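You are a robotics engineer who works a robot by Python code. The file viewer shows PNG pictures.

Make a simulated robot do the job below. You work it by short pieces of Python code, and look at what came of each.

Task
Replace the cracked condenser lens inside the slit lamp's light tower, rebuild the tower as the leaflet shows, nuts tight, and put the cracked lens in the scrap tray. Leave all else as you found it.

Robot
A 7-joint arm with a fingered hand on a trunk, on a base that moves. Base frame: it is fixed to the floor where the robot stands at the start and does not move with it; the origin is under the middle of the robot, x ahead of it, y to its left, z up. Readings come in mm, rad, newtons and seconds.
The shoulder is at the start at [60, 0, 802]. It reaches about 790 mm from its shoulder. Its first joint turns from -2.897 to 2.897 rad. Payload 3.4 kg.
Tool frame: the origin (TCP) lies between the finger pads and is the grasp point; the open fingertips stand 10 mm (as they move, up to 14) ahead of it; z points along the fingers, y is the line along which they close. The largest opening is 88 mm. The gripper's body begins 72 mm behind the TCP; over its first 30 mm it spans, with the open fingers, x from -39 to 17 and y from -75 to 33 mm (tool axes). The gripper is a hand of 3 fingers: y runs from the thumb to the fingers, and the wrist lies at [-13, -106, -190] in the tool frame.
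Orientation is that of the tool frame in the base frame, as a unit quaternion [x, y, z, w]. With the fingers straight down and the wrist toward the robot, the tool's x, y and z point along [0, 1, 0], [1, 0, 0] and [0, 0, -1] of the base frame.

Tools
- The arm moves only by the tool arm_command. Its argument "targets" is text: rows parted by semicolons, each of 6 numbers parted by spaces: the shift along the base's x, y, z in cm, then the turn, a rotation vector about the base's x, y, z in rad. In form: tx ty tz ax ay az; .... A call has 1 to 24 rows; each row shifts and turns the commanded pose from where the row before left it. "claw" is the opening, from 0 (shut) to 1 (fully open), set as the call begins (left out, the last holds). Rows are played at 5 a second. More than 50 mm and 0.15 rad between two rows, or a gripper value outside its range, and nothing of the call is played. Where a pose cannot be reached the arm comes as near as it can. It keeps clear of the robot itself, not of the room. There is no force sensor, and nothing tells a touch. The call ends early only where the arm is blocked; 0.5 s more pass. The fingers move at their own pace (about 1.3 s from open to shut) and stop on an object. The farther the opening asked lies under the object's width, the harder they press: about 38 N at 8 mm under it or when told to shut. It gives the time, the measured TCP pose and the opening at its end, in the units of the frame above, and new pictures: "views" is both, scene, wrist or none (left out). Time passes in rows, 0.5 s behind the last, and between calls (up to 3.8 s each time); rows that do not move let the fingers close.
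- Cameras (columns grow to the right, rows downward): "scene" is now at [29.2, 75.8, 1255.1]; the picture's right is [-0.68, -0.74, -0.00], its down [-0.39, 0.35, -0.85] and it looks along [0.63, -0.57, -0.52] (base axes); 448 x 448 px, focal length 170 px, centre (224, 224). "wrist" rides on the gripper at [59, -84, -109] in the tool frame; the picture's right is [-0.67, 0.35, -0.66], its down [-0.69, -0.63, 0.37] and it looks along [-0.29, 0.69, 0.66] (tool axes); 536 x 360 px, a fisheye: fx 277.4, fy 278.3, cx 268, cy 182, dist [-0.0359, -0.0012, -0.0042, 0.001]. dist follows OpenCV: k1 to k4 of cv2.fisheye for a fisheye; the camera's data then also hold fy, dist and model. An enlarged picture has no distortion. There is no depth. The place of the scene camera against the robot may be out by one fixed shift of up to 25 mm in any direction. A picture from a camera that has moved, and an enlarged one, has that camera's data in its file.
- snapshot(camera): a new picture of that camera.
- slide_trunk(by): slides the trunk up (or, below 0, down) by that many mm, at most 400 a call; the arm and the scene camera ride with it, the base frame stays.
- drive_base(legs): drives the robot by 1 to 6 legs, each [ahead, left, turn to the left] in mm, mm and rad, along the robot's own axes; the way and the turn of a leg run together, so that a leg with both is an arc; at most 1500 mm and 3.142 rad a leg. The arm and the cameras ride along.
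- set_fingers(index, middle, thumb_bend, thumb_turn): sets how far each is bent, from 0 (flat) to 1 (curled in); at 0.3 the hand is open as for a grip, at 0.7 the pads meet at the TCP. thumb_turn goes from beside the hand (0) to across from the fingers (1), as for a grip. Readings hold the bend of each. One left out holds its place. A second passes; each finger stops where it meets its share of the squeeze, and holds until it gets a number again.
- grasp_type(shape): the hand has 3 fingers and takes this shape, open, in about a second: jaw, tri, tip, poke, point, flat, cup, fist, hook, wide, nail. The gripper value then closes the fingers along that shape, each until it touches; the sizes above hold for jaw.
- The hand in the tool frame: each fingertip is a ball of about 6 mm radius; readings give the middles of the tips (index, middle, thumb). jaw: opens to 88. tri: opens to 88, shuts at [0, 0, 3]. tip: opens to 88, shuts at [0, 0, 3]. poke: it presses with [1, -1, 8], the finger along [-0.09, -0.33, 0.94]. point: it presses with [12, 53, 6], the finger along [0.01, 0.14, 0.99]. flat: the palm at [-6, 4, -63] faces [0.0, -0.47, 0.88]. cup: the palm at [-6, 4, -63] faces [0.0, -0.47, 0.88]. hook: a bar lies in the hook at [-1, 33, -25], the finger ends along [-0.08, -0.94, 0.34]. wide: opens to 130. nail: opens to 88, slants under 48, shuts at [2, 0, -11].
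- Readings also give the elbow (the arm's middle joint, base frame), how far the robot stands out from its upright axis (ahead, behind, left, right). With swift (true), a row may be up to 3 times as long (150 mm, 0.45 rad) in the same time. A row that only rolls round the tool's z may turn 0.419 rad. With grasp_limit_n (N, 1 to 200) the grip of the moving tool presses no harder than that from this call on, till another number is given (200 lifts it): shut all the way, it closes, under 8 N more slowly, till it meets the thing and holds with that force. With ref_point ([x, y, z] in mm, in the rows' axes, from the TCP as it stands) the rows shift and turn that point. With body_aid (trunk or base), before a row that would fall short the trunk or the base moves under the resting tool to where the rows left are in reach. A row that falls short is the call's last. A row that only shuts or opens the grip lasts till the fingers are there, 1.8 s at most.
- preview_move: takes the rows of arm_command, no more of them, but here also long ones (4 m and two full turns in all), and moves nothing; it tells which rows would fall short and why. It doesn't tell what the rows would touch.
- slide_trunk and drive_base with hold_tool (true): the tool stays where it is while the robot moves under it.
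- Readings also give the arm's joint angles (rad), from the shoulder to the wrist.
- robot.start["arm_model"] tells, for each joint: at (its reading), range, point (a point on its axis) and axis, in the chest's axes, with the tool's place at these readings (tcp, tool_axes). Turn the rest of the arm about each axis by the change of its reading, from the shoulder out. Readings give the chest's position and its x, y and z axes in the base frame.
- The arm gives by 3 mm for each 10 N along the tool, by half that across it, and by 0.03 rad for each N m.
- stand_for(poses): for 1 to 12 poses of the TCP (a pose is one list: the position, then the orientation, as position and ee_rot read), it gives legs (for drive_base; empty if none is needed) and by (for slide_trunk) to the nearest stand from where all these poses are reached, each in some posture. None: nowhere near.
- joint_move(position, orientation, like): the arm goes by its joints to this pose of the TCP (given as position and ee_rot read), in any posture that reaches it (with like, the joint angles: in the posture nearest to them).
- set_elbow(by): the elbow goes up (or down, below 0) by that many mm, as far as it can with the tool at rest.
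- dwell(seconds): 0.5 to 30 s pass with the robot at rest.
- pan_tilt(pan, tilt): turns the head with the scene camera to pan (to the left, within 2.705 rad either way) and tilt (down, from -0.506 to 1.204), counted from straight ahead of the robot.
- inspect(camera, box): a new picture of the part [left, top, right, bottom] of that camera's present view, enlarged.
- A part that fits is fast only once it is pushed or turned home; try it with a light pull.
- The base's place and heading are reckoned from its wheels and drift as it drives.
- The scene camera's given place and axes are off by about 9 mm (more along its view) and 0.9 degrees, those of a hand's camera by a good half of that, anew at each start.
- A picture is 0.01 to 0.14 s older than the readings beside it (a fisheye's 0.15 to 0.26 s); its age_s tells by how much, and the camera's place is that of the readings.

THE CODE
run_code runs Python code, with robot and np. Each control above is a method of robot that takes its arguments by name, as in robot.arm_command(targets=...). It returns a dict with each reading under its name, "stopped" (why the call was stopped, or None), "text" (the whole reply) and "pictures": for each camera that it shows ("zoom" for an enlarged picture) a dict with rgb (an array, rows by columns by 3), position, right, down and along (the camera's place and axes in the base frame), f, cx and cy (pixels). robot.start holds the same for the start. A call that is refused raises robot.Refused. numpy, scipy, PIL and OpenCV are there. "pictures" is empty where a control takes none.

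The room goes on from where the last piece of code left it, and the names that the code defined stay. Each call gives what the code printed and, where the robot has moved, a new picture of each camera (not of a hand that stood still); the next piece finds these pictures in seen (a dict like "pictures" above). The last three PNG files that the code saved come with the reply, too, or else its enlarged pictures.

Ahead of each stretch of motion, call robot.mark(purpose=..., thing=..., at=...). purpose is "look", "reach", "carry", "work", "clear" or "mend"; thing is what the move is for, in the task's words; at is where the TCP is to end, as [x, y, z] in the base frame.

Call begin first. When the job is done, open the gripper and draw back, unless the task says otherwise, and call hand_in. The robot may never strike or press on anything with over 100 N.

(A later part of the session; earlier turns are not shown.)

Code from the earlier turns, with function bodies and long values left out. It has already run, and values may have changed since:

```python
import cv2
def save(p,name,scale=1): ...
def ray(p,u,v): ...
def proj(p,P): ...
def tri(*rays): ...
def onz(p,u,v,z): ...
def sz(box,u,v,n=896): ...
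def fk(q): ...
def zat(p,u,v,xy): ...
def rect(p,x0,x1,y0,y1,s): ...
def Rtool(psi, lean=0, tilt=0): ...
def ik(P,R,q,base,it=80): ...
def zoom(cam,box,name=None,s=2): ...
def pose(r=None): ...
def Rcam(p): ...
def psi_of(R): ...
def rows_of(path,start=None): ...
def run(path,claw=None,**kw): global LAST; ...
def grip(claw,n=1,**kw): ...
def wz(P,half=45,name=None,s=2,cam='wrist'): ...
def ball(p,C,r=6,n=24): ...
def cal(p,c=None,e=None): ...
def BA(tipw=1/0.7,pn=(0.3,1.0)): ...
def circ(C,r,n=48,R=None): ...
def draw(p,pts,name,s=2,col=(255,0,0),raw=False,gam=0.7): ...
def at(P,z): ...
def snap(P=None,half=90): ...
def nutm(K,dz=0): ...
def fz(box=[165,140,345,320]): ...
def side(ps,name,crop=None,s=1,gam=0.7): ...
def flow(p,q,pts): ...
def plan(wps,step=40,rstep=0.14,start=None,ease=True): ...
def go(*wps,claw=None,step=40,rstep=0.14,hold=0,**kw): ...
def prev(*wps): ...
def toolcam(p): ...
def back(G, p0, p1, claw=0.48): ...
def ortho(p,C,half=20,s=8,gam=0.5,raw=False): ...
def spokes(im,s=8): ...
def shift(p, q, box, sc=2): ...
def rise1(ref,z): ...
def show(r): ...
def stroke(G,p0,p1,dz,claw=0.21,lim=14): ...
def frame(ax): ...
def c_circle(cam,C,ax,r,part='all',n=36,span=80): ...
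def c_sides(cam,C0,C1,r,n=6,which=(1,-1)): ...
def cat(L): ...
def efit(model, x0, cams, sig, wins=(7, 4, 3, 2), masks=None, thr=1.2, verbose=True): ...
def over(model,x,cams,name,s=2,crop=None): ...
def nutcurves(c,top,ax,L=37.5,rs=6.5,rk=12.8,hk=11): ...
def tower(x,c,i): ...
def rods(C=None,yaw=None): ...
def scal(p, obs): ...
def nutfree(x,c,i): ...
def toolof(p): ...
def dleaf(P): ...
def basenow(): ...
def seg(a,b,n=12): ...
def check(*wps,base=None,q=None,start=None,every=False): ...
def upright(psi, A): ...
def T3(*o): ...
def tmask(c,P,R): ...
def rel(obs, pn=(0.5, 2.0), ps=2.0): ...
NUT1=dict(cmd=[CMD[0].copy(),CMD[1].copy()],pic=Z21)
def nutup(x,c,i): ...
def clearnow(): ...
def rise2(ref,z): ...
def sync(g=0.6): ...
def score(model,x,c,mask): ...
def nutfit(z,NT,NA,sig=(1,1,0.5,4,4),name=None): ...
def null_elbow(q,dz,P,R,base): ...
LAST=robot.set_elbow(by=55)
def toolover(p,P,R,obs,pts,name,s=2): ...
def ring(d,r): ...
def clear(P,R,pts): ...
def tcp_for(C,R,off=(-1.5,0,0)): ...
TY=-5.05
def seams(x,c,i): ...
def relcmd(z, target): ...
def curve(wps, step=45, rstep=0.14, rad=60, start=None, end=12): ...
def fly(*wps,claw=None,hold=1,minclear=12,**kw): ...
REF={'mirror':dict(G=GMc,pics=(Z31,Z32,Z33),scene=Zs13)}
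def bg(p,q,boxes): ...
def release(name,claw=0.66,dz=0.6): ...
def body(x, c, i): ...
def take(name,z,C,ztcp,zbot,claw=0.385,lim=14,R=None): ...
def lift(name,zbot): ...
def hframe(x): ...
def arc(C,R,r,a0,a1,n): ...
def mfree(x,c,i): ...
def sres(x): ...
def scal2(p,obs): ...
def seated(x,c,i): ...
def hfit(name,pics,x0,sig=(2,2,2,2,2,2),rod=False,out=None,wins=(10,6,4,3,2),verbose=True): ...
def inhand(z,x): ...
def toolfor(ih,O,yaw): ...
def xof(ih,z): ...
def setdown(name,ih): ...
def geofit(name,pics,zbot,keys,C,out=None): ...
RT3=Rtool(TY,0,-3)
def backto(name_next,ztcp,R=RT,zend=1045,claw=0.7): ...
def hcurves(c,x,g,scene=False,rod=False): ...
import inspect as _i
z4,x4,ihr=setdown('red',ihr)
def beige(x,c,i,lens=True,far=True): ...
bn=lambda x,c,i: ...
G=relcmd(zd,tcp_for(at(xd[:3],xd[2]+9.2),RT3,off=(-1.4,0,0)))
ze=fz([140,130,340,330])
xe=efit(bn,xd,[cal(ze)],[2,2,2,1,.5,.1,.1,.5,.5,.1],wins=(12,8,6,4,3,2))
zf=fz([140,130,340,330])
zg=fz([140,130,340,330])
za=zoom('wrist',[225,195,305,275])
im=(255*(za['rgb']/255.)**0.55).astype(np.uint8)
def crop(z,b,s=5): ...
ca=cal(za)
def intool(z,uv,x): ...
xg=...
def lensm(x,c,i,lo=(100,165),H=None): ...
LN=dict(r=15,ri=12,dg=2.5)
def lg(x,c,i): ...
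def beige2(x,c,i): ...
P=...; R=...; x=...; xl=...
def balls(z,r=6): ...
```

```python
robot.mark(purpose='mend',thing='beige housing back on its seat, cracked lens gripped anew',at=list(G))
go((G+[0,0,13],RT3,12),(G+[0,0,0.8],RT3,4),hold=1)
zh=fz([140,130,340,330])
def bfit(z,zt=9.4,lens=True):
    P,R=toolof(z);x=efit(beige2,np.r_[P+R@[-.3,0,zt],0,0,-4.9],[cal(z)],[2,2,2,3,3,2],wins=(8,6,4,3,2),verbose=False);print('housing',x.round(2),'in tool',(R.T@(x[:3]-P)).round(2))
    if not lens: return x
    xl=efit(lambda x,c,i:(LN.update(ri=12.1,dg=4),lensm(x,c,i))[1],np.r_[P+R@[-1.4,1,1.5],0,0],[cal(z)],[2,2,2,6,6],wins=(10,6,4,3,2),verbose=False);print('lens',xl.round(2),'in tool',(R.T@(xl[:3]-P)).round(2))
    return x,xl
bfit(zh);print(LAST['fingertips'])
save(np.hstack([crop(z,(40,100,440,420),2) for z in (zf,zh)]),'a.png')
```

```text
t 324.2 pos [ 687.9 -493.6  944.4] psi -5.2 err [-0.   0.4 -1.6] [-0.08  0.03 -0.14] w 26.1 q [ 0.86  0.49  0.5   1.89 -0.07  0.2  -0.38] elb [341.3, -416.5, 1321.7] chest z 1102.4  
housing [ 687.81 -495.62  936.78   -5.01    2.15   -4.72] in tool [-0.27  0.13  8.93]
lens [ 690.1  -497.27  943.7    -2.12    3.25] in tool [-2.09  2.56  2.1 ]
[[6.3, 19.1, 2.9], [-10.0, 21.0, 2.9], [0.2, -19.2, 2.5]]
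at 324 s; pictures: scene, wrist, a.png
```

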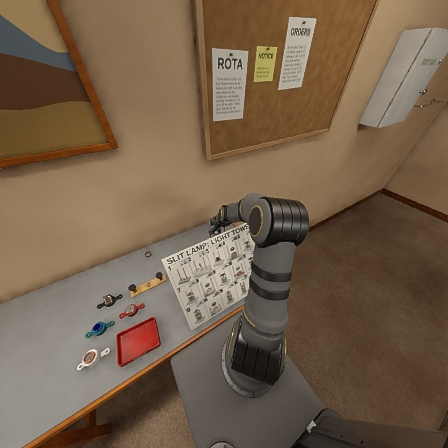

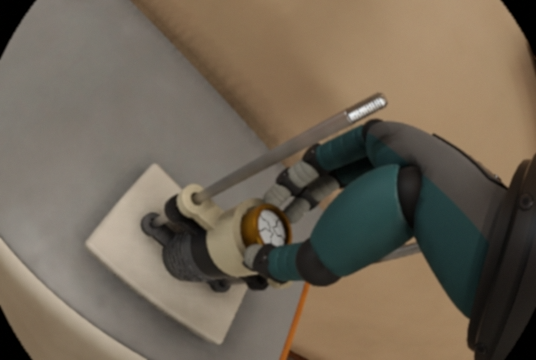

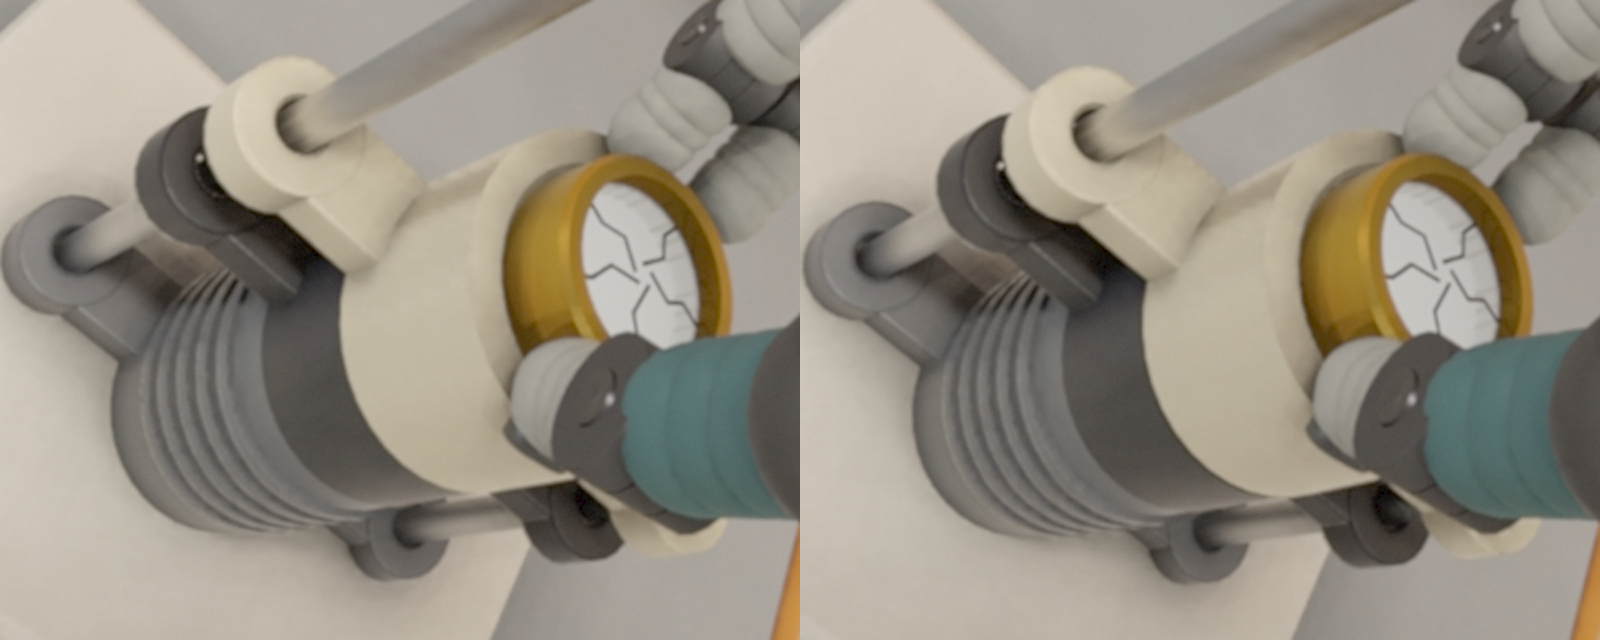

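```python
grip(0.42,n=2)
G2=G+[0,-0.2,2.4]
go((G2,RT3),hold=1)
zi=fz([140,130,340,330]);bfit(zi,10);print(LAST['fingertips'])
zi2=zoom('wrist',[225,195,305,285]);save(cv2.resize((255*(zi2['rgb']/255.)**0.55).astype(np.uint8),None,fx=2,fy=2,interpolation=cv2.INTER_CUBIC),'b.png')
save(np.hstack([crop(z,(40,100,440,420),2) for z in (ze,zi)]),'a.png')
```

```text
t 325.4 pos [ 687.1 -492.7  944.3] psi -5.1 err [-0.8  1.3 -1.7] [ 0.    0.11 -0.06] w 37.4 q [ 0.86  0.49  0.5   1.89 -0.07  0.2  -0.38] elb [336.6, -417.4, 1316.9] chest z 1102.3  
t 326.3 pos [ 687.2 -494.8  945.6] psi -5.2 err [-0.7 -0.6 -2. ] [ 0.    0.11 -0.14] w 37.3 q [ 0.86  0.49  0.51  1.89 -0.07  0.2  -0.39] elb [337.8, -418.5, 1321.2] chest z 1102.3  
housing [ 687.36 -495.63  937.56   -1.05    1.45   -5.05] in tool [-0.04  0.08  8.38]
lens [ 689.04 -497.06  943.81   -0.97   -1.36] in tool [-1.66  1.87  2.2 ]
[[4.8, 24.9, 2.7], [-9.4, 23.7, 3.6], [-0.4, -24.9, 1.7]]
at 326 s; pictures: scene, wrist, b.png, a.png
```

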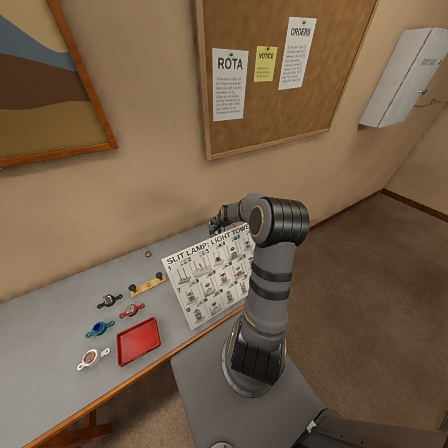

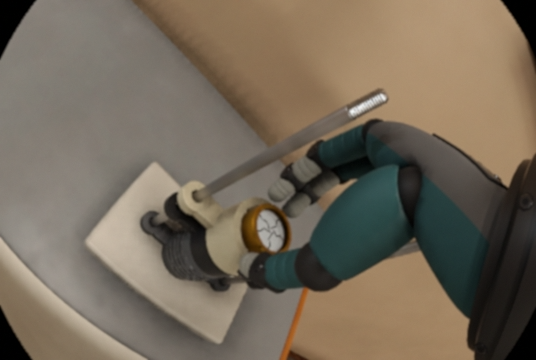

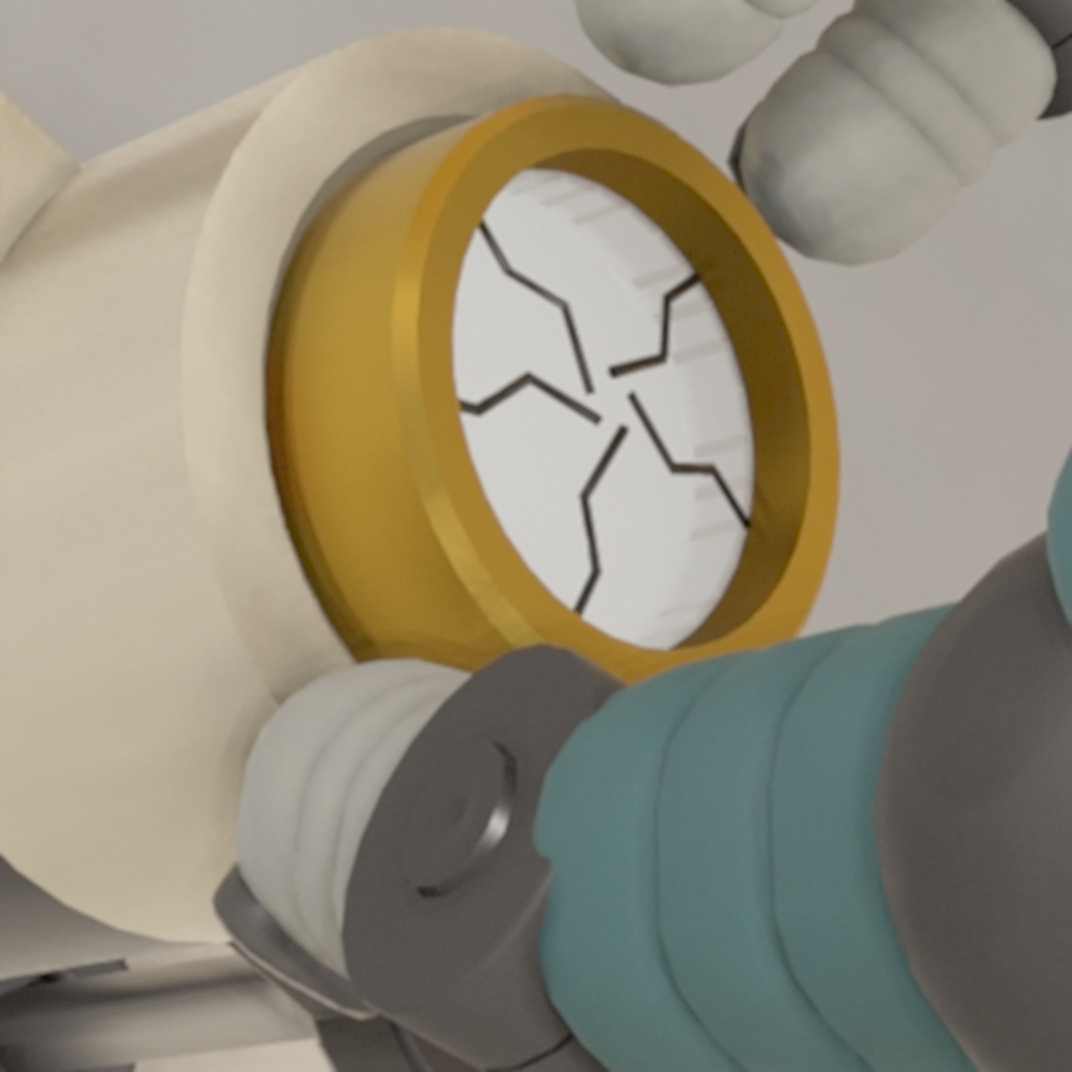

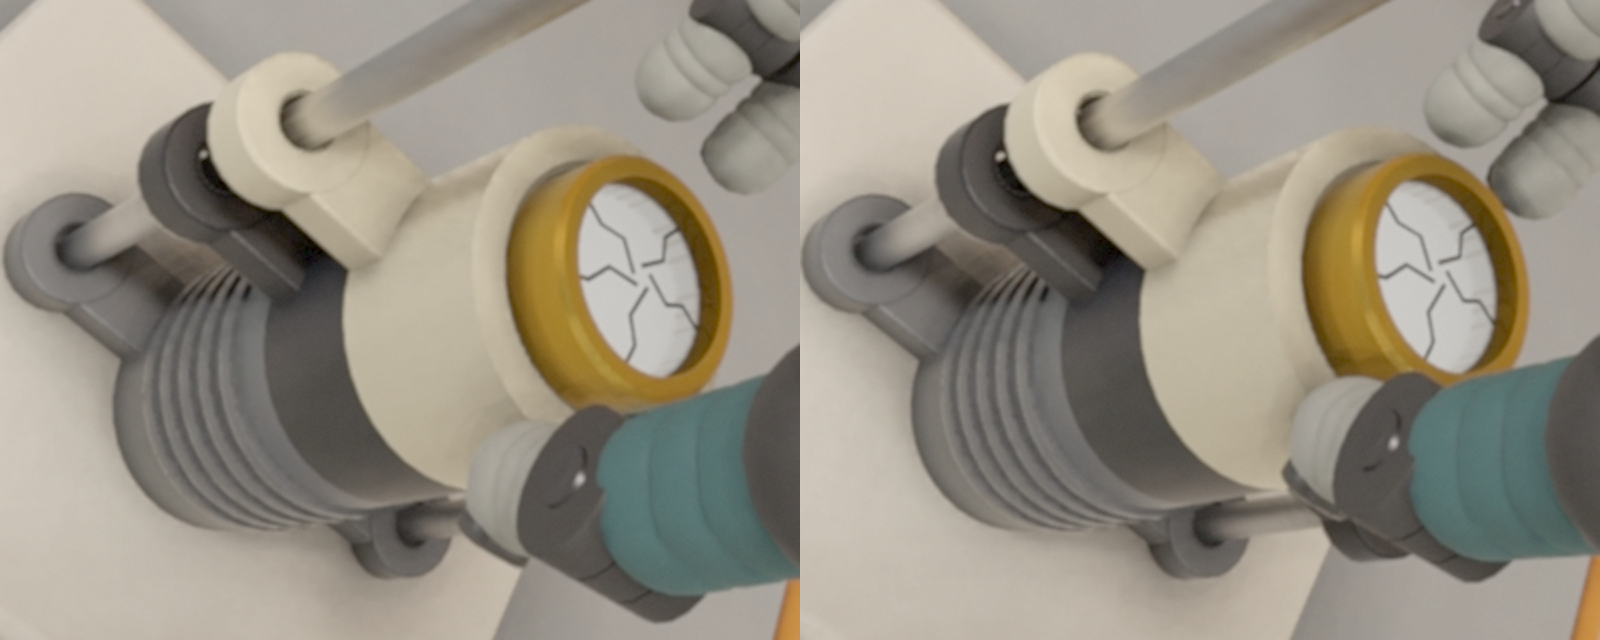

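```python
G2=G2+[0.3,0,1.5]
go((G2,RT3),hold=1)
zj=fz([140,130,340,330]);bfit(zj,10)
grip(0.255,n=3,grasp_limit_n=8);print(LAST['fingertips'])
zk=fz([140,130,340,330]);bfit(zk,10)
save(np.hstack([crop(z,(140,100,440,420),2) for z in (zi,zj,zk)]),'a.png')
```

```text
t 326.8 pos [ 688.4 -495.7  947.3] psi -5.1 err [ 0.2 -1.5 -1.8] [ 0.    0.11 -0.06] w 37.3 q [ 0.86  0.48  0.51  1.89 -0.07  0.21 -0.39] elb [338.6, -416.8, 1321.6] chest z 1102.3  
housing [ 687.44 -495.22  935.7    -0.47    1.46   -4.92] in tool [-0.3   0.39 10.19]
lens [ 688.48 -496.14  942.98   -0.97   -0.7 ] in tool [-1.52  1.49  2.97]
t 328.6 pos [ 688.2 -495.5  947.6] psi -5.2 err [-0.  -1.3 -1.5] [-0.07  0.19 -0.15] w 23.6 q [ 0.86  0.48  0.51  1.89 -0.07  0.21 -0.39] elb [338.6, -416.8, 1321.6] chest z 1102.3  
[[5.4, 16.5, 2.9], [-10.2, 16.8, 3.2], [0.5, -19.8, 3.6]]
housing [ 685.76 -494.49  936.08   -2.03    1.09   -5.41] in tool [ 0.11 -1.15 10.11]
lens [ 687.88 -496.08  941.46   -1.5    -0.06] in tool [-1.58  1.09  4.81]
at 329 s; pictures: scene, wrist, a.png
```

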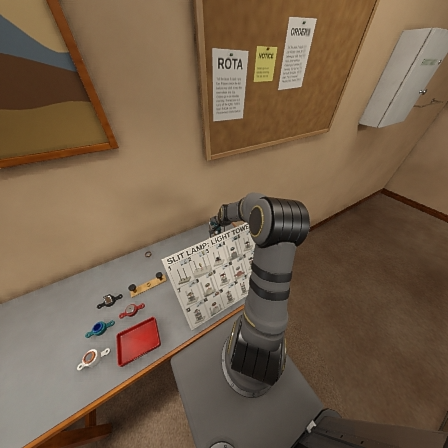

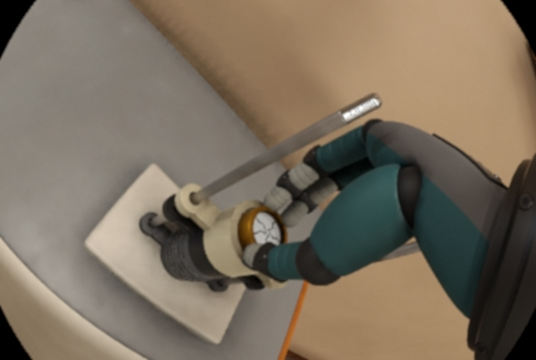

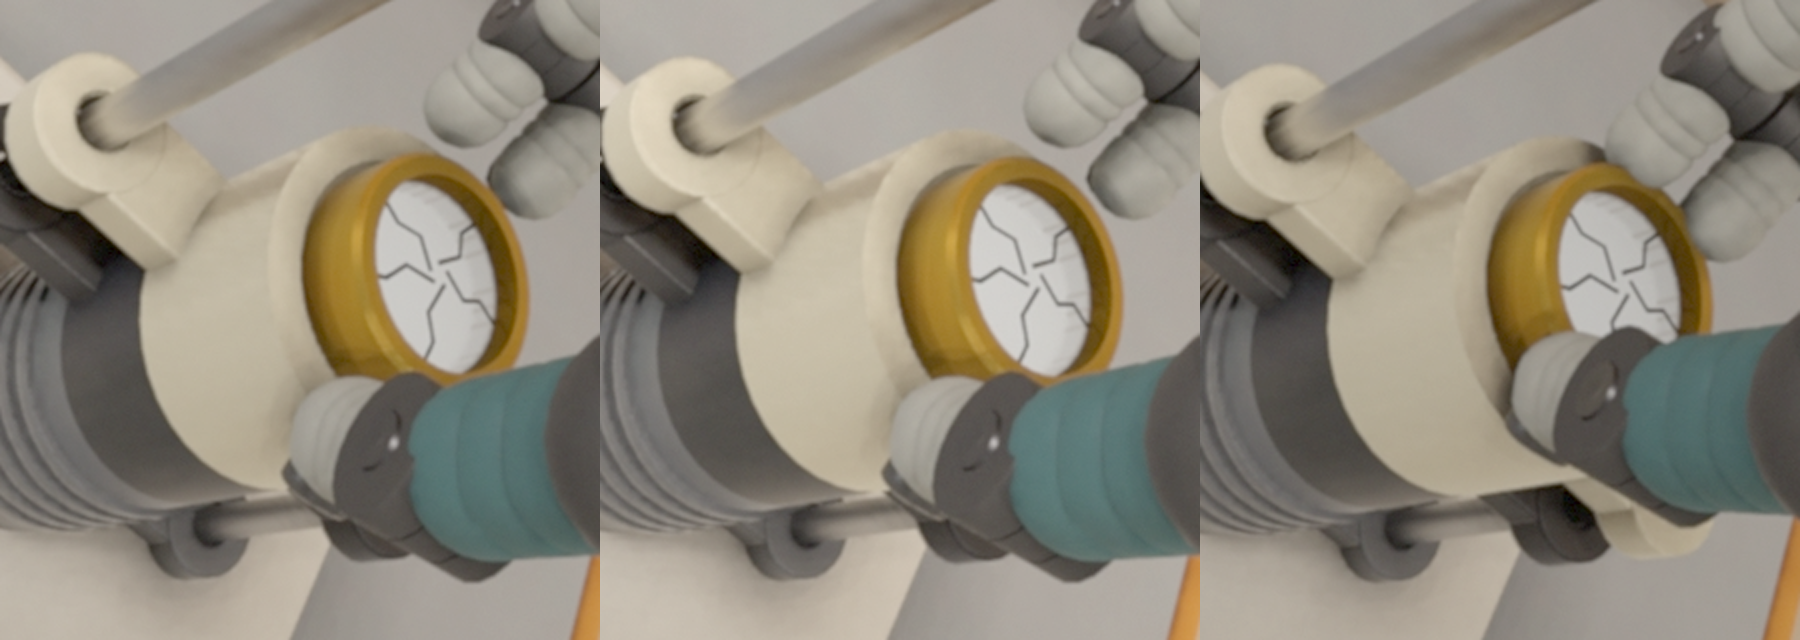

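```python
robot.mark(purpose='carry',thing='cracked lens',at=[500,-48,840])
go((G2+[0,0,8],RT3,3),hold=1);print(LAST['fingertips'])
zl=fz([140,130,340,330]);bfit(zl,18)
save(cv2.resize((255*(zl['rgb']/255.)**0.6).astype(np.uint8),None,fx=2,fy=2,interpolation=cv2.INTER_CUBIC),'a.png')
```

```text
t 330.0 pos [ 687.9 -494.6  954.7] psi -5.1 err [-0.3 -0.4 -2.4] [ 0.    0.11 -0.06] w 20.8 q [ 0.87  0.47  0.52  1.88 -0.06  0.23 -0.39] elb [338.6, -413.0, 1320.2] chest z 1102.3  
[[5.4, 16.5, 2.9], [-9.5, 16.8, 4.4], [0.2, -18.0, 2.7]]
housing [ 686.17 -494.92  938.14   -2.39    1.07   -5.43] in tool [ 0.54 -0.89 17.16]
lens [ 686.78 -498.95  953.6     3.91    5.7 ] in tool [-4.26  0.04  1.93]
at 330 s; pictures: scene, wrist, a.png
```

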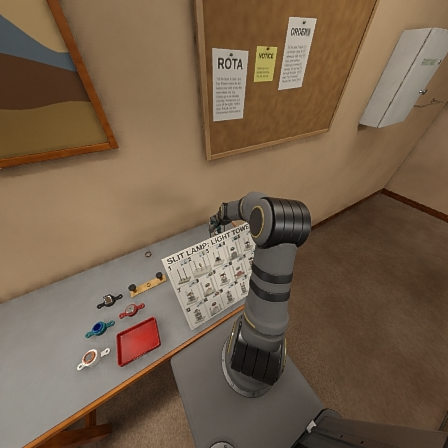

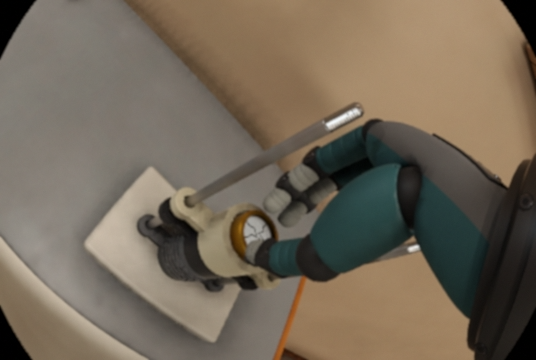

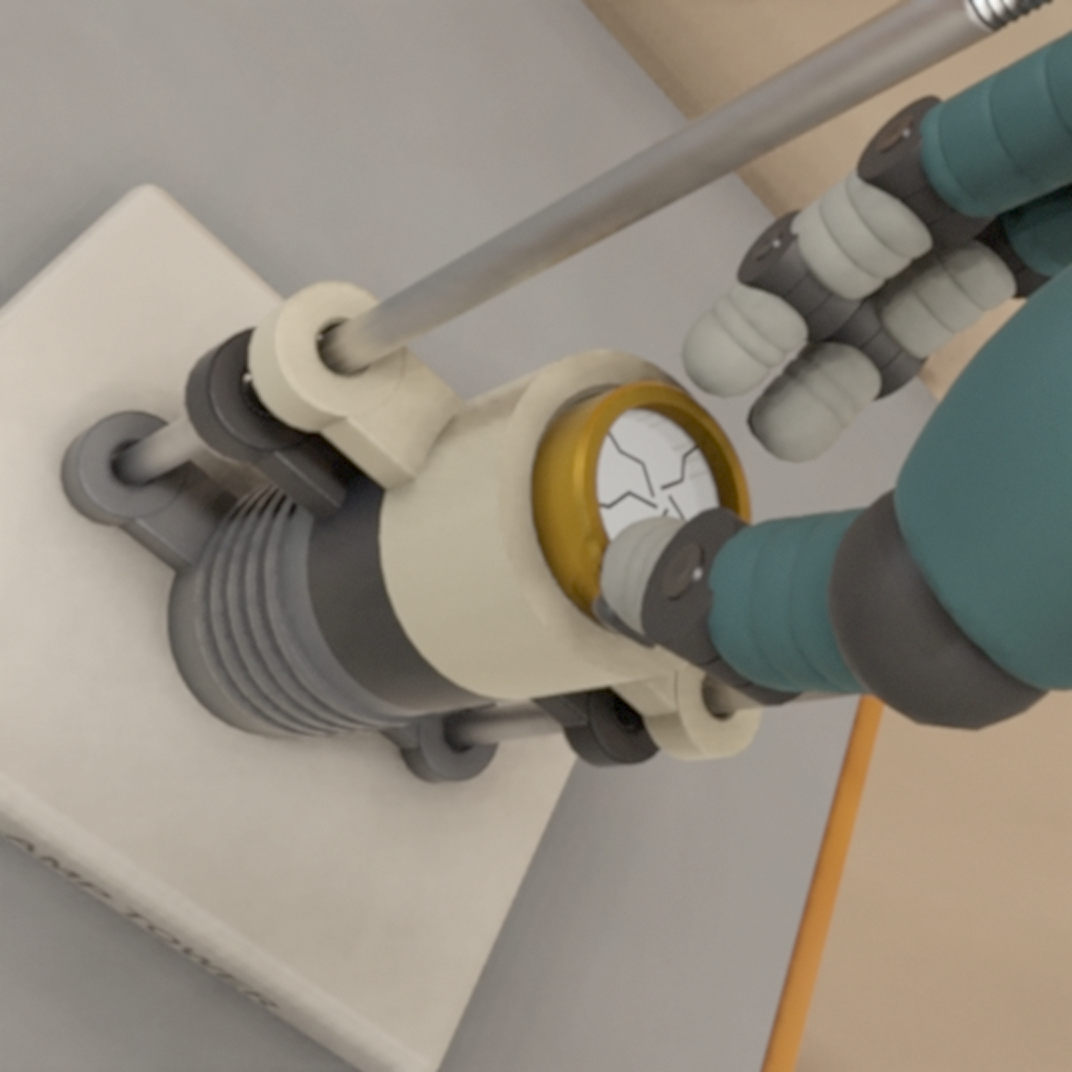

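```python
for n in ('mirror','white','teal','red'):
    for z in REF[n]['pics']:
        if 'tips' in z: print(n,z['tips'])
print('red held',z4['tips'],ihr[0])
print(NUT1.keys() if isinstance(NUT1,dict) else NUT1)
for k,v in list(globals().items()):
    if isinstance(v,dict) and 'tips' in v and 'rgb' in v:
        t=np.array(v['tips']);w=(t[0,1]+t[1,1])/2-t[2,1]
        if w<45: print(k,v['tips'],round(w,1),v['cmd'][0].round(1) if 'cmd' in v else '')
```

```text
mirror [[5.0, 36.0, 3.1], [-10.8, 35.4, 2.2], [-0.3, -36.5, 2.4]]
mirror [[4.7, 23.1, 3.1], [-9.4, 25.1, 3.1], [-0.3, -22.2, 1.9]]
mirror [[4.7, 23.1, 3.1], [-9.4, 25.1, 3.1], [-0.3, -22.2, 1.9]]
white [[4.7, 37.3, 3.3], [-9.4, 37.0, 3.2], [0.2, -37.0, 3.2]]
white [[5.4, 23.3, 3.0], [-9.4, 23.6, 2.8], [0.8, -24.0, 1.8]]
white [[5.4, 23.3, 3.0], [-9.4, 23.6, 2.8], [0.8, -24.0, 1.8]]
teal [[5.4, 36.7, 3.6], [-8.9, 36.8, 3.7], [0.8, -38.1, 3.1]]
teal [[5.3, 21.6, 3.3], [-8.5, 21.9, 2.9], [-0.7, -26.2, 2.9]]
teal [[5.3, 21.6, 3.3], [-9.1, 22.7, 3.2], [-0.7, -26.2, 2.9]]
red [[5.0, 36.8, 2.3], [-9.9, 37.4, 3.4], [-0.3, -36.9, 3.3]]
red [[5.2, 22.5, 2.6], [-10.0, 23.3, 2.9], [0.8, -24.9, 1.4]]
red [[5.3, 21.8, 2.7], [-10.0, 23.3, 2.9], [0.8, -24.9, 1.4]]
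red held [[5.3, 21.8, 2.7], [-9.5, 22.7, 2.6], [0.8, -24.9, 1.4]] [-1.65457878 -0.15763478 10.99928878]
dict_keys(['cmd', 'pic'])
b [[3.4, 16.5, 3.8], [-10.6, 14.8, 2.6], [-0.2, -18.4, 2.6]] 34.0 [ 684.2 -533.9 1052. ]
e [[4.3, 16.7, 2.9], [-10.1, 15.1, 2.2], [-0.1, -17.8, 3.9]] 33.7 [ 690. -458. 1056.]
Z7 [[5.0, 15.2, 3.1], [-9.3, 15.2, 3.5], [1.2, -16.1, 1.6]] 31.3 [ 675.  -464.3 1051.5]
Z8 [[5.0, 15.2, 3.1], [-8.5, 14.6, 3.4], [1.2, -16.1, 1.6]] 31.0 [ 675.  -464.3 1051.5]
Z9 [[5.0, 15.2, 3.1], [-8.5, 14.6, 3.4], [2.3, -17.3, 1.9]] 32.2 [ 675.  -464.3 1051.5]
Z11 [[4.8, -1.2, -3.3], [-8.6, 2.0, -1.8], [0.5, 10.1, -9.1]] -9.7 [ 675.2 -464.  1053. ]
Z17 [[4.3, 16.7, 2.9], [-10.1, 15.1, 2.2], [-0.1, -17.8, 3.9]] 33.7 [ 690. -458. 1056.]
Z18 [[5.0, 18.4, 4.1], [-10.2, 16.0, 1.9], [-0.1, -16.3, 2.3]] 33.5 [ 690.  -457.8 1085. ]
Z18b [[5.0, 18.4, 4.1], [-10.2, 16.0, 1.9], [-0.1, -16.3, 2.3]] 33.5 [ 690.  -457.8 1085. ]
c18 [[5.0, 18.4, 4.1], [-10.2, 16.0, 1.9], [-0.1, -16.3, 2.3]] 33.5 [ 690.  -457.8 1085. ]
Z19 [[5.2, 16.9, 2.7], [-10.2, 16.0, 1.9], [-0.1, -16.3, 2.3]] 32.8 [683. -85. 960.]
Z19p [[5.2, 16.9, 2.7], [-10.2, 16.0, 1.9], [-0.1, -16.3, 2.3]] 32.8 [683. -85. 960.]
Z19l [[5.2, 16.9, 2.7], [-10.2, 16.0, 1.9], [-0.1, -16.3, 2.3]] 32.8 [683. -85. 960.]
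c18b [[5.0, 18.4, 4.1], [-10.2, 16.0, 1.9], [-0.1, -16.3, 2.3]] 33.5 [ 690.  -457.8 1085. ]
c19 [[5.2, 16.9, 2.7], [-10.2, 16.0, 1.9], [-0.1, -16.3, 2.3]] 32.8 [683. -85. 960.]
Z19n [[5.2, 16.9, 2.7], [-10.2, 16.0, 1.9], [-0.1, -16.3, 2.3]] 32.8 [683. -85. 960.]
Z20 [[5.2, 16.9, 2.7], [-10.2, 16.0, 1.9], [-0.1, -16.3, 2.3]] 32.8 [681.8 -75.7 879.7]
Z21 [[5.6, 18.0, 3.3], [-10.2, 16.0, 1.9], [-0.7, -15.6, 2.7]] 32.6 [682.8 -75.4 862.2]
Z24 [[4.8, 18.7, 3.6], [-9.7, 15.1, 4.0], [1.5, -17.7, 2.5]] 34.6 [ 684.  -533.6 1085. ]
Z25 [[4.8, 18.7, 3.6], [-9.7, 15.1, 4.0], [-0.2, -16.4, 2.0]] 33.3 [ 684.6 -533.5 1083.6]
Z26 [[5.4, 16.6, 2.7], [-8.9, 13.6, 2.1], [2.1, -16.8, 2.2]] 31.9 [ 680. -180.  930.]
c25 [[4.8, 18.7, 3.6], [-9.7, 15.1, 4.0], [-0.2, -16.4, 2.0]] 33.3 [ 684.6 -533.5 1083.6]
Z26n [[5.4, 16.6, 2.7], [-8.9, 13.6, 2.1], [2.1, -16.8, 2.2]] 31.9 [ 680. -180.  930.]
Z27 [[5.4, 16.6, 2.7], [-8.4, 13.6, 3.1], [1.2, -16.8, 1.9]] 31.9 [ 674.6 -186.2  876.3]
Z28 [[5.4, 16.6, 2.7], [-8.3, 14.7, 2.4], [0.5, -16.5, 2.1]] 32.2 [ 675.8 -185.9  861.8]
zf [[4.8, 18.7, 3.5], [-8.9, 20.0, 2.9], [-0.2, -20.6, 2.2]] 40.0 [ 687.9 -494.   945.2]
zg [[6.3, 19.1, 2.9], [-10.0, 21.0, 2.9], [0.2, -19.2, 2.5]] 39.2 [ 687.9 -494.   981.2]
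zh [[6.3, 19.1, 2.9], [-10.0, 21.0, 2.9], [0.2, -19.2, 2.5]] 39.2 [ 687.9 -494.   946. ]
zk [[5.4, 16.5, 2.9], [-10.2, 16.8, 3.2], [0.5, -19.8, 3.6]] 36.4 [ 688.2 -494.2  949.1]
zl [[5.4, 16.5, 2.9], [-9.5, 16.8, 4.4], [0.2, -18.0, 2.7]] 34.6 [ 688.2 -494.2  957.1]
at 330 s; pictures: none, as the robot has not moved
```

```python
robot.mark(purpose='mend',thing='cracked lens gripped anew',at=list(G2))
G3=G2+[0,0.9,-0.2]
go((G3+[0,0,6],RT3),claw=0.33,hold=1)
go((G3,RT3,4),hold=1)
zm=fz([140,130,340,330]);bfit(zm,10,False);print(LAST['fingertips'])
run([(G3,RT3),(G3,RT3),(G3-[0,0,.7],RT3),(G3-[0,0,1.2],RT3),(G3-[0,0,1.2],RT3)],0.19,grasp_limit_n=12);print(LAST['fingertips'])
zn=fz([140,130,340,330]);bfit(zn,10,False)
save(np.hstack([crop(z,(140,100,440,420),2) for z in (zk,zm,zn)]),'a.png')
```

```text
t 330.8 pos [ 686.8 -493.5  952.3] psi -5.1 err [-1.4 -0.2 -2.6] [ 0.    0.11 -0.06] w 28.2 q [ 0.87  0.47  0.52  1.89 -0.06  0.22 -0.39] elb [333.5, -414.2, 1320.8] chest z 1102.3  
t 331.8 pos [ 687.5 -494.8  947.4] psi -5.1 err [-0.7 -1.5 -1.5] [ 0.    0.11 -0.06] w 28.3 q [ 0.86  0.48  0.51  1.89 -0.07  0.21 -0.38] elb [340.9, -417.8, 1320.5] chest z 1102.3  
housing [ 688.37 -495.37  934.62   -0.98    1.26   -5.16] in tool [-1.03 -0.11 11.08]
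[[5.3, 20.9, 2.9], [-9.2, 20.9, 4.0], [-0.5, -20.9, 2.9]]
t 333.9 pos [ 687.6 -492.3  945.8] psi -5.2 err [-0.6  1.  -1.9] [-0.16  0.11 -0.14] w 22.0 q [ 0.86  0.48  0.51  1.89 -0.07  0.21 -0.38] elb [337.9, -416.6, 1320.7] chest z 1102.4  
[[5.1, 17.1, 2.6], [-10.0, 17.7, 3.1], [-0.1, -16.8, 0.5]]
housing [ 686.95 -494.27  938.92   -2.34    1.18   -5.72] in tool [-1.08 -0.31  9.41]
at 334 s; pictures: scene, wrist, a.png
```

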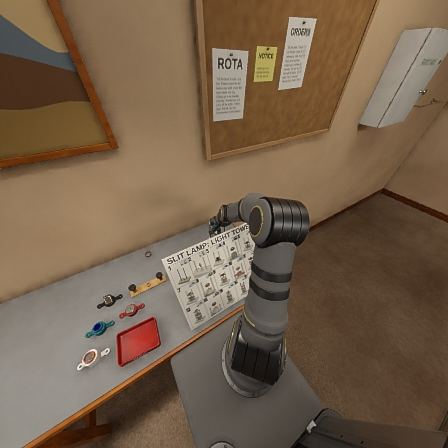

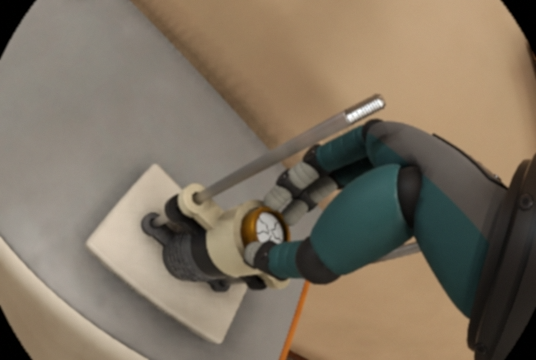

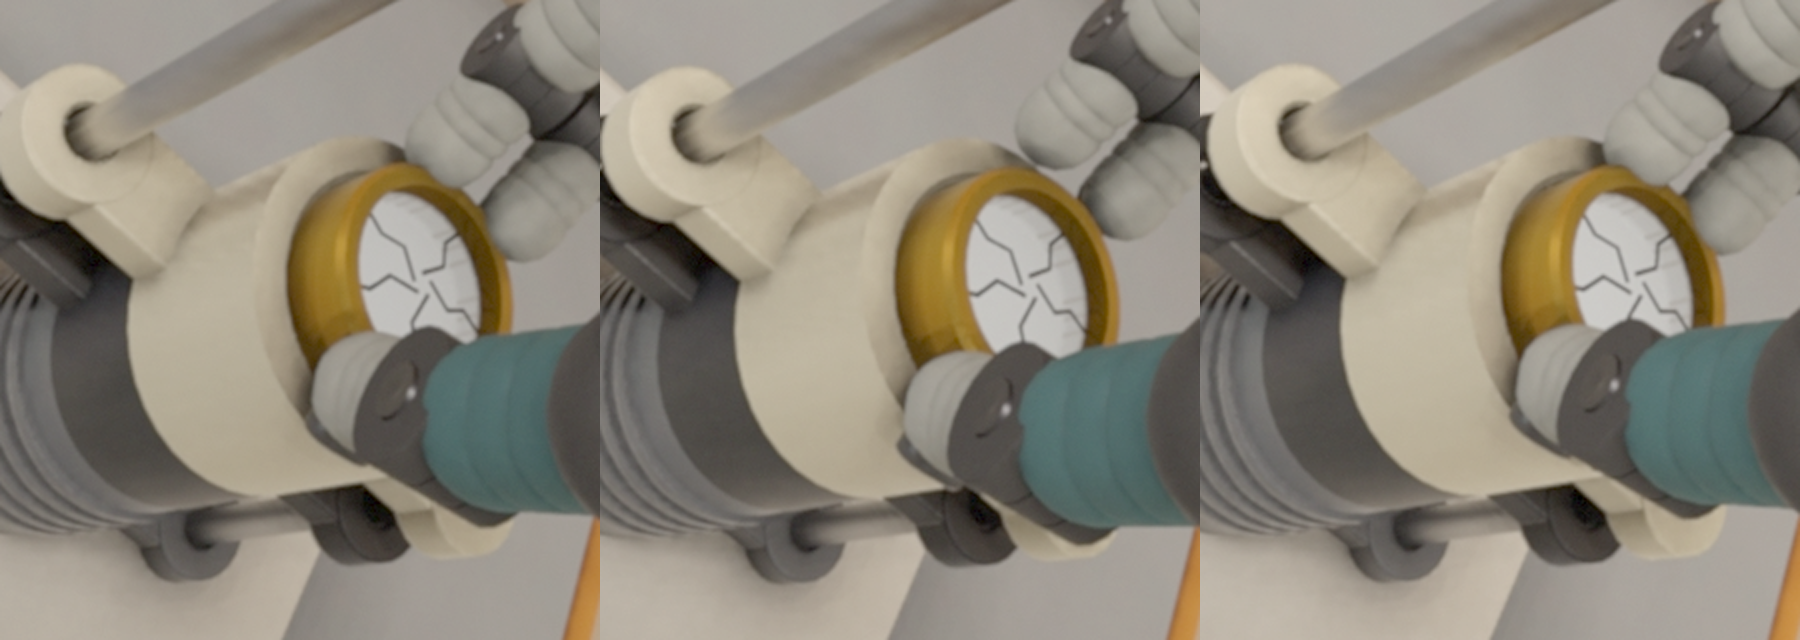

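```python
robot.mark(purpose='carry',thing='cracked lens',at=[500,-48,840])
go((G3+[0,0,7],RT3,3),hold=1);print(LAST['fingertips'])
zo=fz([140,130,340,330]);bfit(zo,18,False)
save(cv2.resize((255*(zo['rgb']/255.)**0.6).astype(np.uint8),None,fx=2,fy=2,interpolation=cv2.INTER_CUBIC),'a.png')
```

```text
t 335.5 pos [ 686.3 -492.7  953.3] psi -5.1 err [-1.9  0.6 -2.6] [ 0.    0.11 -0.06] w 15.3 q [ 0.87  0.47  0.52  1.89 -0.06  0.22 -0.39] elb [333.1, -415.5, 1323.2] chest z 1102.3  
[[4.7, 8.3, 0.9], [-9.2, 10.4, 2.5], [1.0, -1.5, -2.5]]
housing [ 686.37 -493.98  937.83   -2.47    1.58   -5.57] in tool [-0.55  0.37 16.03]
at 336 s; pictures: scene, wrist, a.png
```

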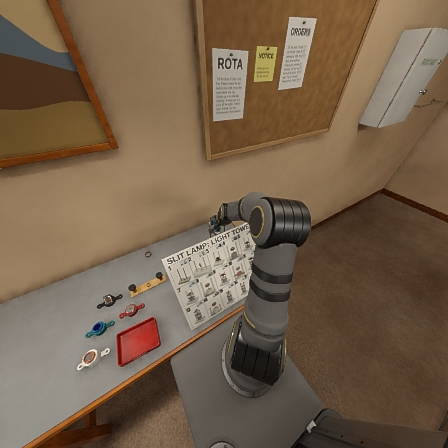

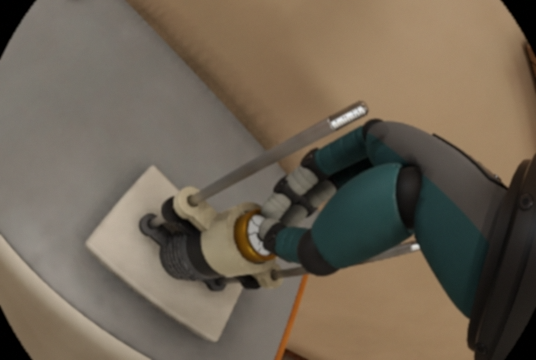

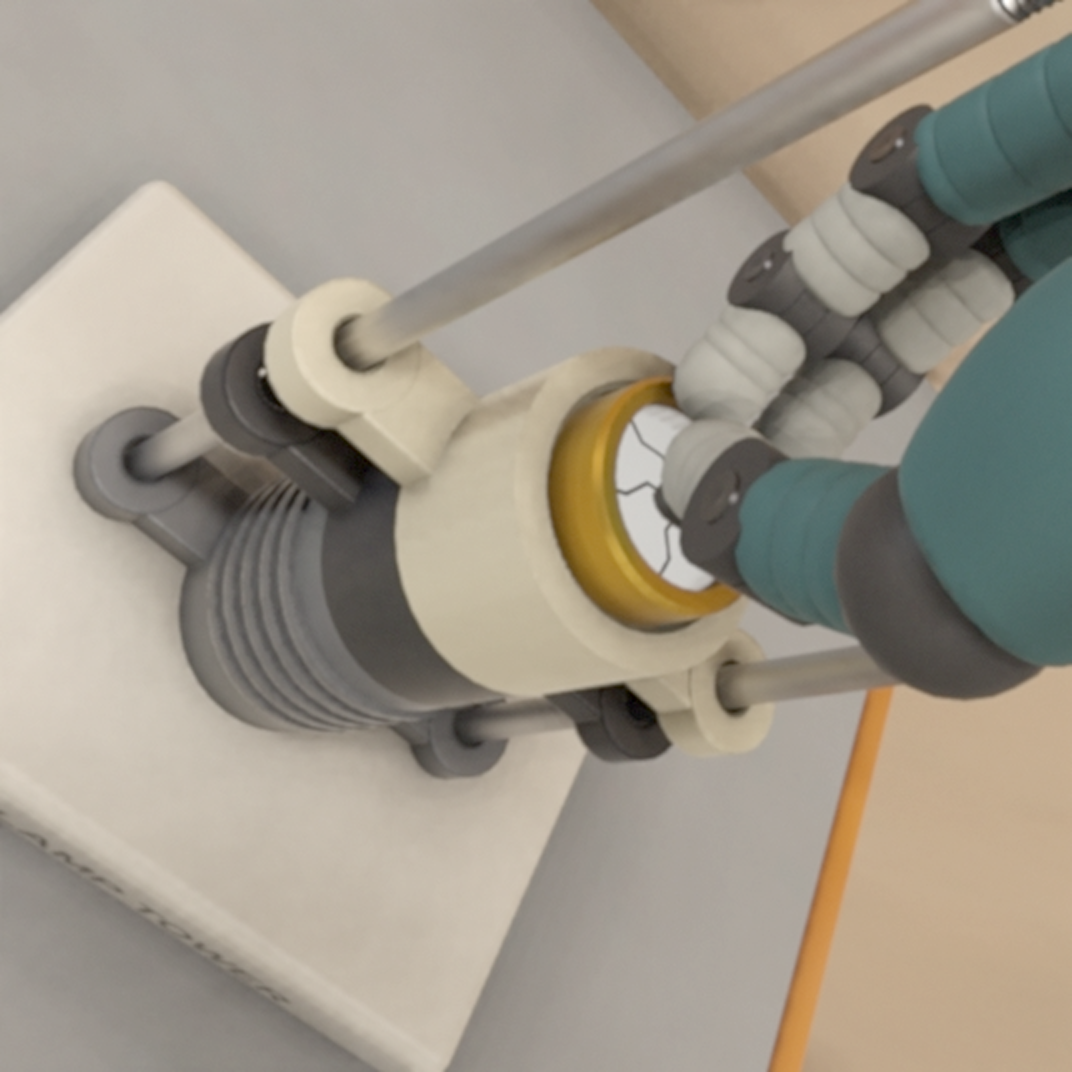

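```python
for ln in (0,-1.5,-2,-3):
    print(ln,end=' ');check((G3-[0,0,4.5],Rtool(TY,ln,-3)))
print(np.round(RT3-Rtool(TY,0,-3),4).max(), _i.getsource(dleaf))
zs=zoom('scene',[195,185,265,255],'b.png')
zw=zoom('wrist',[235,195,305,265]);save(cv2.resize((255*(zw['rgb']/255.)**0.55).astype(np.uint8),None,fx=2,fy=2,interpolation=cv2.INTER_CUBIC),'a.png')
```

```text
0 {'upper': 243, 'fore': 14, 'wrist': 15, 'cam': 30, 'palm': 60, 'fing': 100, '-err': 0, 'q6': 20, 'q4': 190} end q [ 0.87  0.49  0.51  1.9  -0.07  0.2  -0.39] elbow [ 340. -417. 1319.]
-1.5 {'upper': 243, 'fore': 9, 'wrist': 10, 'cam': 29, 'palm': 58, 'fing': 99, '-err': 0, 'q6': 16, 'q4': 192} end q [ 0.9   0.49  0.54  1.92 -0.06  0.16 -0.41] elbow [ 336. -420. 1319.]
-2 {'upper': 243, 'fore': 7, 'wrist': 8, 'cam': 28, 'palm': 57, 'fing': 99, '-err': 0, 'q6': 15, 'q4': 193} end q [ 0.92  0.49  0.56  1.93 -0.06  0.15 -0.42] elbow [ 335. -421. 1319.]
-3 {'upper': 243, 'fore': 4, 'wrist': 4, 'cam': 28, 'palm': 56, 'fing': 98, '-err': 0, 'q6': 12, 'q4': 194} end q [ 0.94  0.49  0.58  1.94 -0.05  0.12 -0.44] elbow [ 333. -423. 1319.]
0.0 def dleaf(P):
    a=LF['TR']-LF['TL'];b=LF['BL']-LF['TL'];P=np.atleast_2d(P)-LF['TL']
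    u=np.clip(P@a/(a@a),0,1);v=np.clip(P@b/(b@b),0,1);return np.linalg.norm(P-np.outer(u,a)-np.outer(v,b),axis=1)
at 336 s; pictures: b.png, a.png
```

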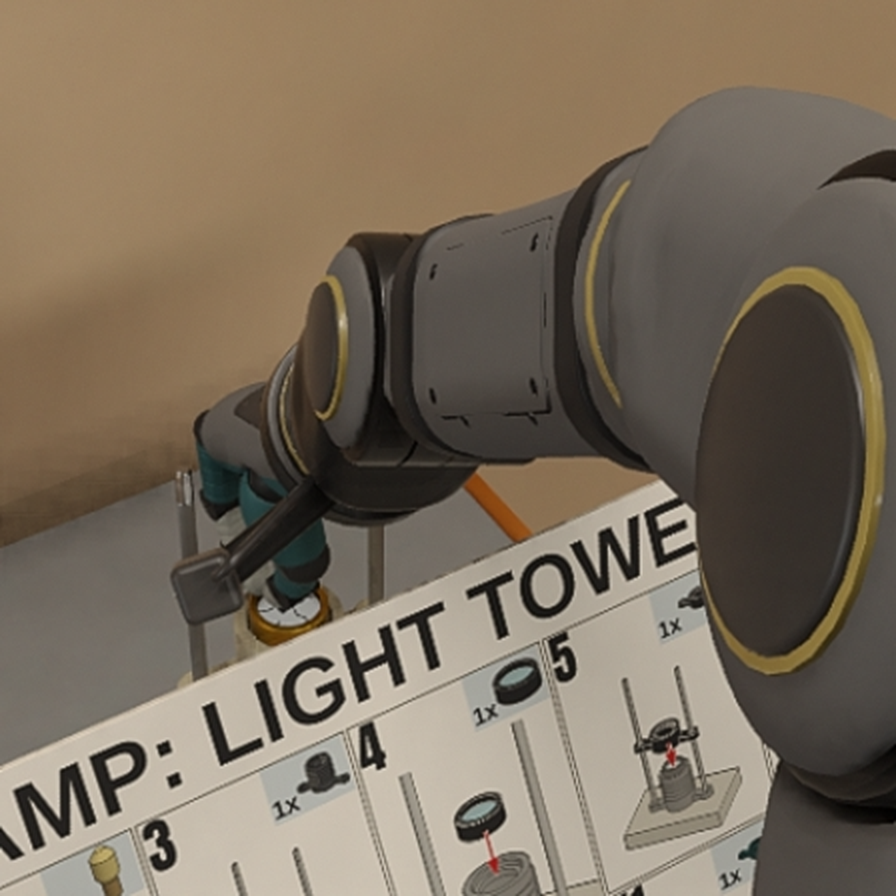

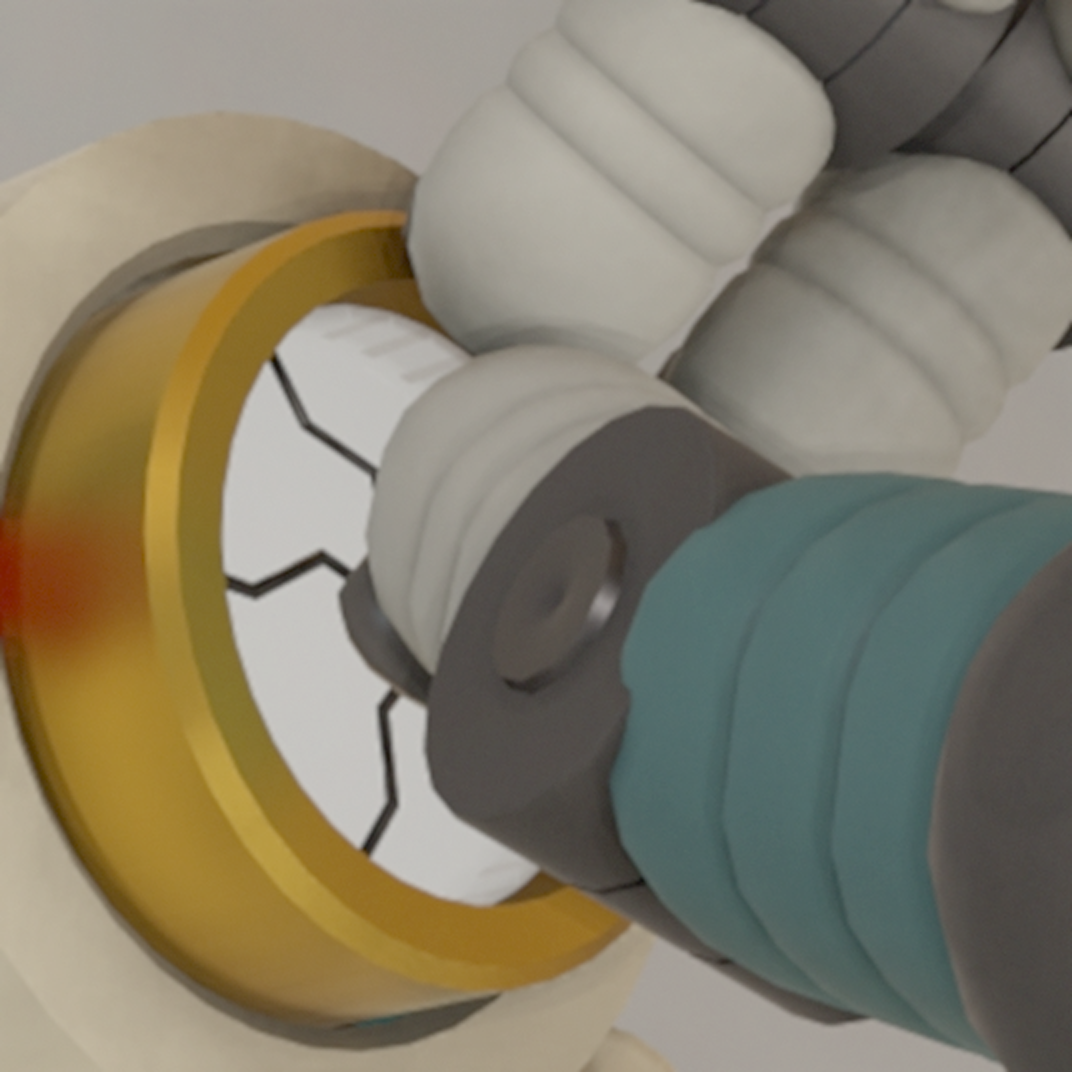

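```python
RL2=Rtool(TY,-2,-3)
G4=G3+[0,-0.3,-1.0]
robot.mark(purpose='mend',thing='cracked lens gripped anew',at=list(G4))
go((G3+[0,0,7],RT3),claw=0.33,hold=1)
go((G4,RL2,4),hold=1)
SB=[204,222,228,246]
zp=fz([140,130,340,330]);sp=zoom('scene',SB);bfit(zp,10,False);print(LAST['fingertips'])
grip(0.265,n=2,grasp_limit_n=5);print(LAST['fingertips'])
zq=fz([140,130,340,330]);sq=zoom('scene',SB);bfit(zq,10,False)
go((G4-[0,0,2.0],RL2,1),hold=1);print(LAST['fingertips'])
zr=fz([140,130,340,330]);sr=zoom('scene',SB);bfit(zr,9,False)
save(np.hstack([crop(z,(140,100,440,420),2) for z in (zp,zq,zr)]),'a.png')
save(np.hstack([crop(z,(60,0,360,300),2) for z in (sp,sq,sr)]),'b.png')
```

```text
t 336.5 pos [ 686.4 -492.7  953.3] psi -5.1 err [-1.8  0.6 -2.6] [ 0.    0.11 -0.06] w 29.7 q [ 0.87  0.47  0.52  1.89 -0.06  0.22 -0.39] elb [333.1, -415.5, 1323.2] chest z 1102.3  
t 337.7 pos [ 687.3 -494.4  946.2] psi -5.3 err [-0.9 -0.8 -1.7] [ 0.1   0.15 -0.36] w 29.7 q [ 0.91  0.48  0.55  1.92 -0.05  0.16 -0.41] elb [336.1, -421.0, 1319.4] chest z 1102.3  
housing [ 686.62 -495.41  936.16   -0.78    0.72   -4.93] in tool [-0.92 -0.14 10.74]
[[5.4, 20.0, 2.2], [-9.2, 21.8, 2.8], [0.0, -21.3, 1.9]]
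t 339.1 pos [ 687.1 -494.1  946.2] psi -5.1 err [-1.1 -0.5 -1.7] [ 0.02  0.24 -0.2 ] w 24.7 q [ 0.91  0.48  0.55  1.92 -0.06  0.16 -0.41] elb [336.1, -421.0, 1319.4] chest z 1102.3  
[[5.4, 17.6, 3.1], [-9.6, 19.3, 2.1], [0.3, -18.0, 1.7]]
housing [ 686.9  -495.56  938.02   -1.96    0.84   -5.56] in tool [-1.38  0.3   8.93]
t 340.2 pos [ 687.1 -494.   945.9] psi -5.1 err [-1.1 -0.4  0. ] [-0.06  0.32 -0.2 ] w 24.7 q [ 0.9   0.48  0.55  1.92 -0.06  0.16 -0.41] elb [333.7, -424.7, 1317.6] chest z 1102.4  
[[5.4, 17.6, 3.1], [-9.6, 19.3, 2.1], [-0.3, -18.0, 2.9]]
housing [ 686.61 -495.45  937.84   -1.85    0.65   -5.48] in tool [-1.38  0.06  8.75]
at 340 s; pictures: scene, wrist, a.png, b.png
```

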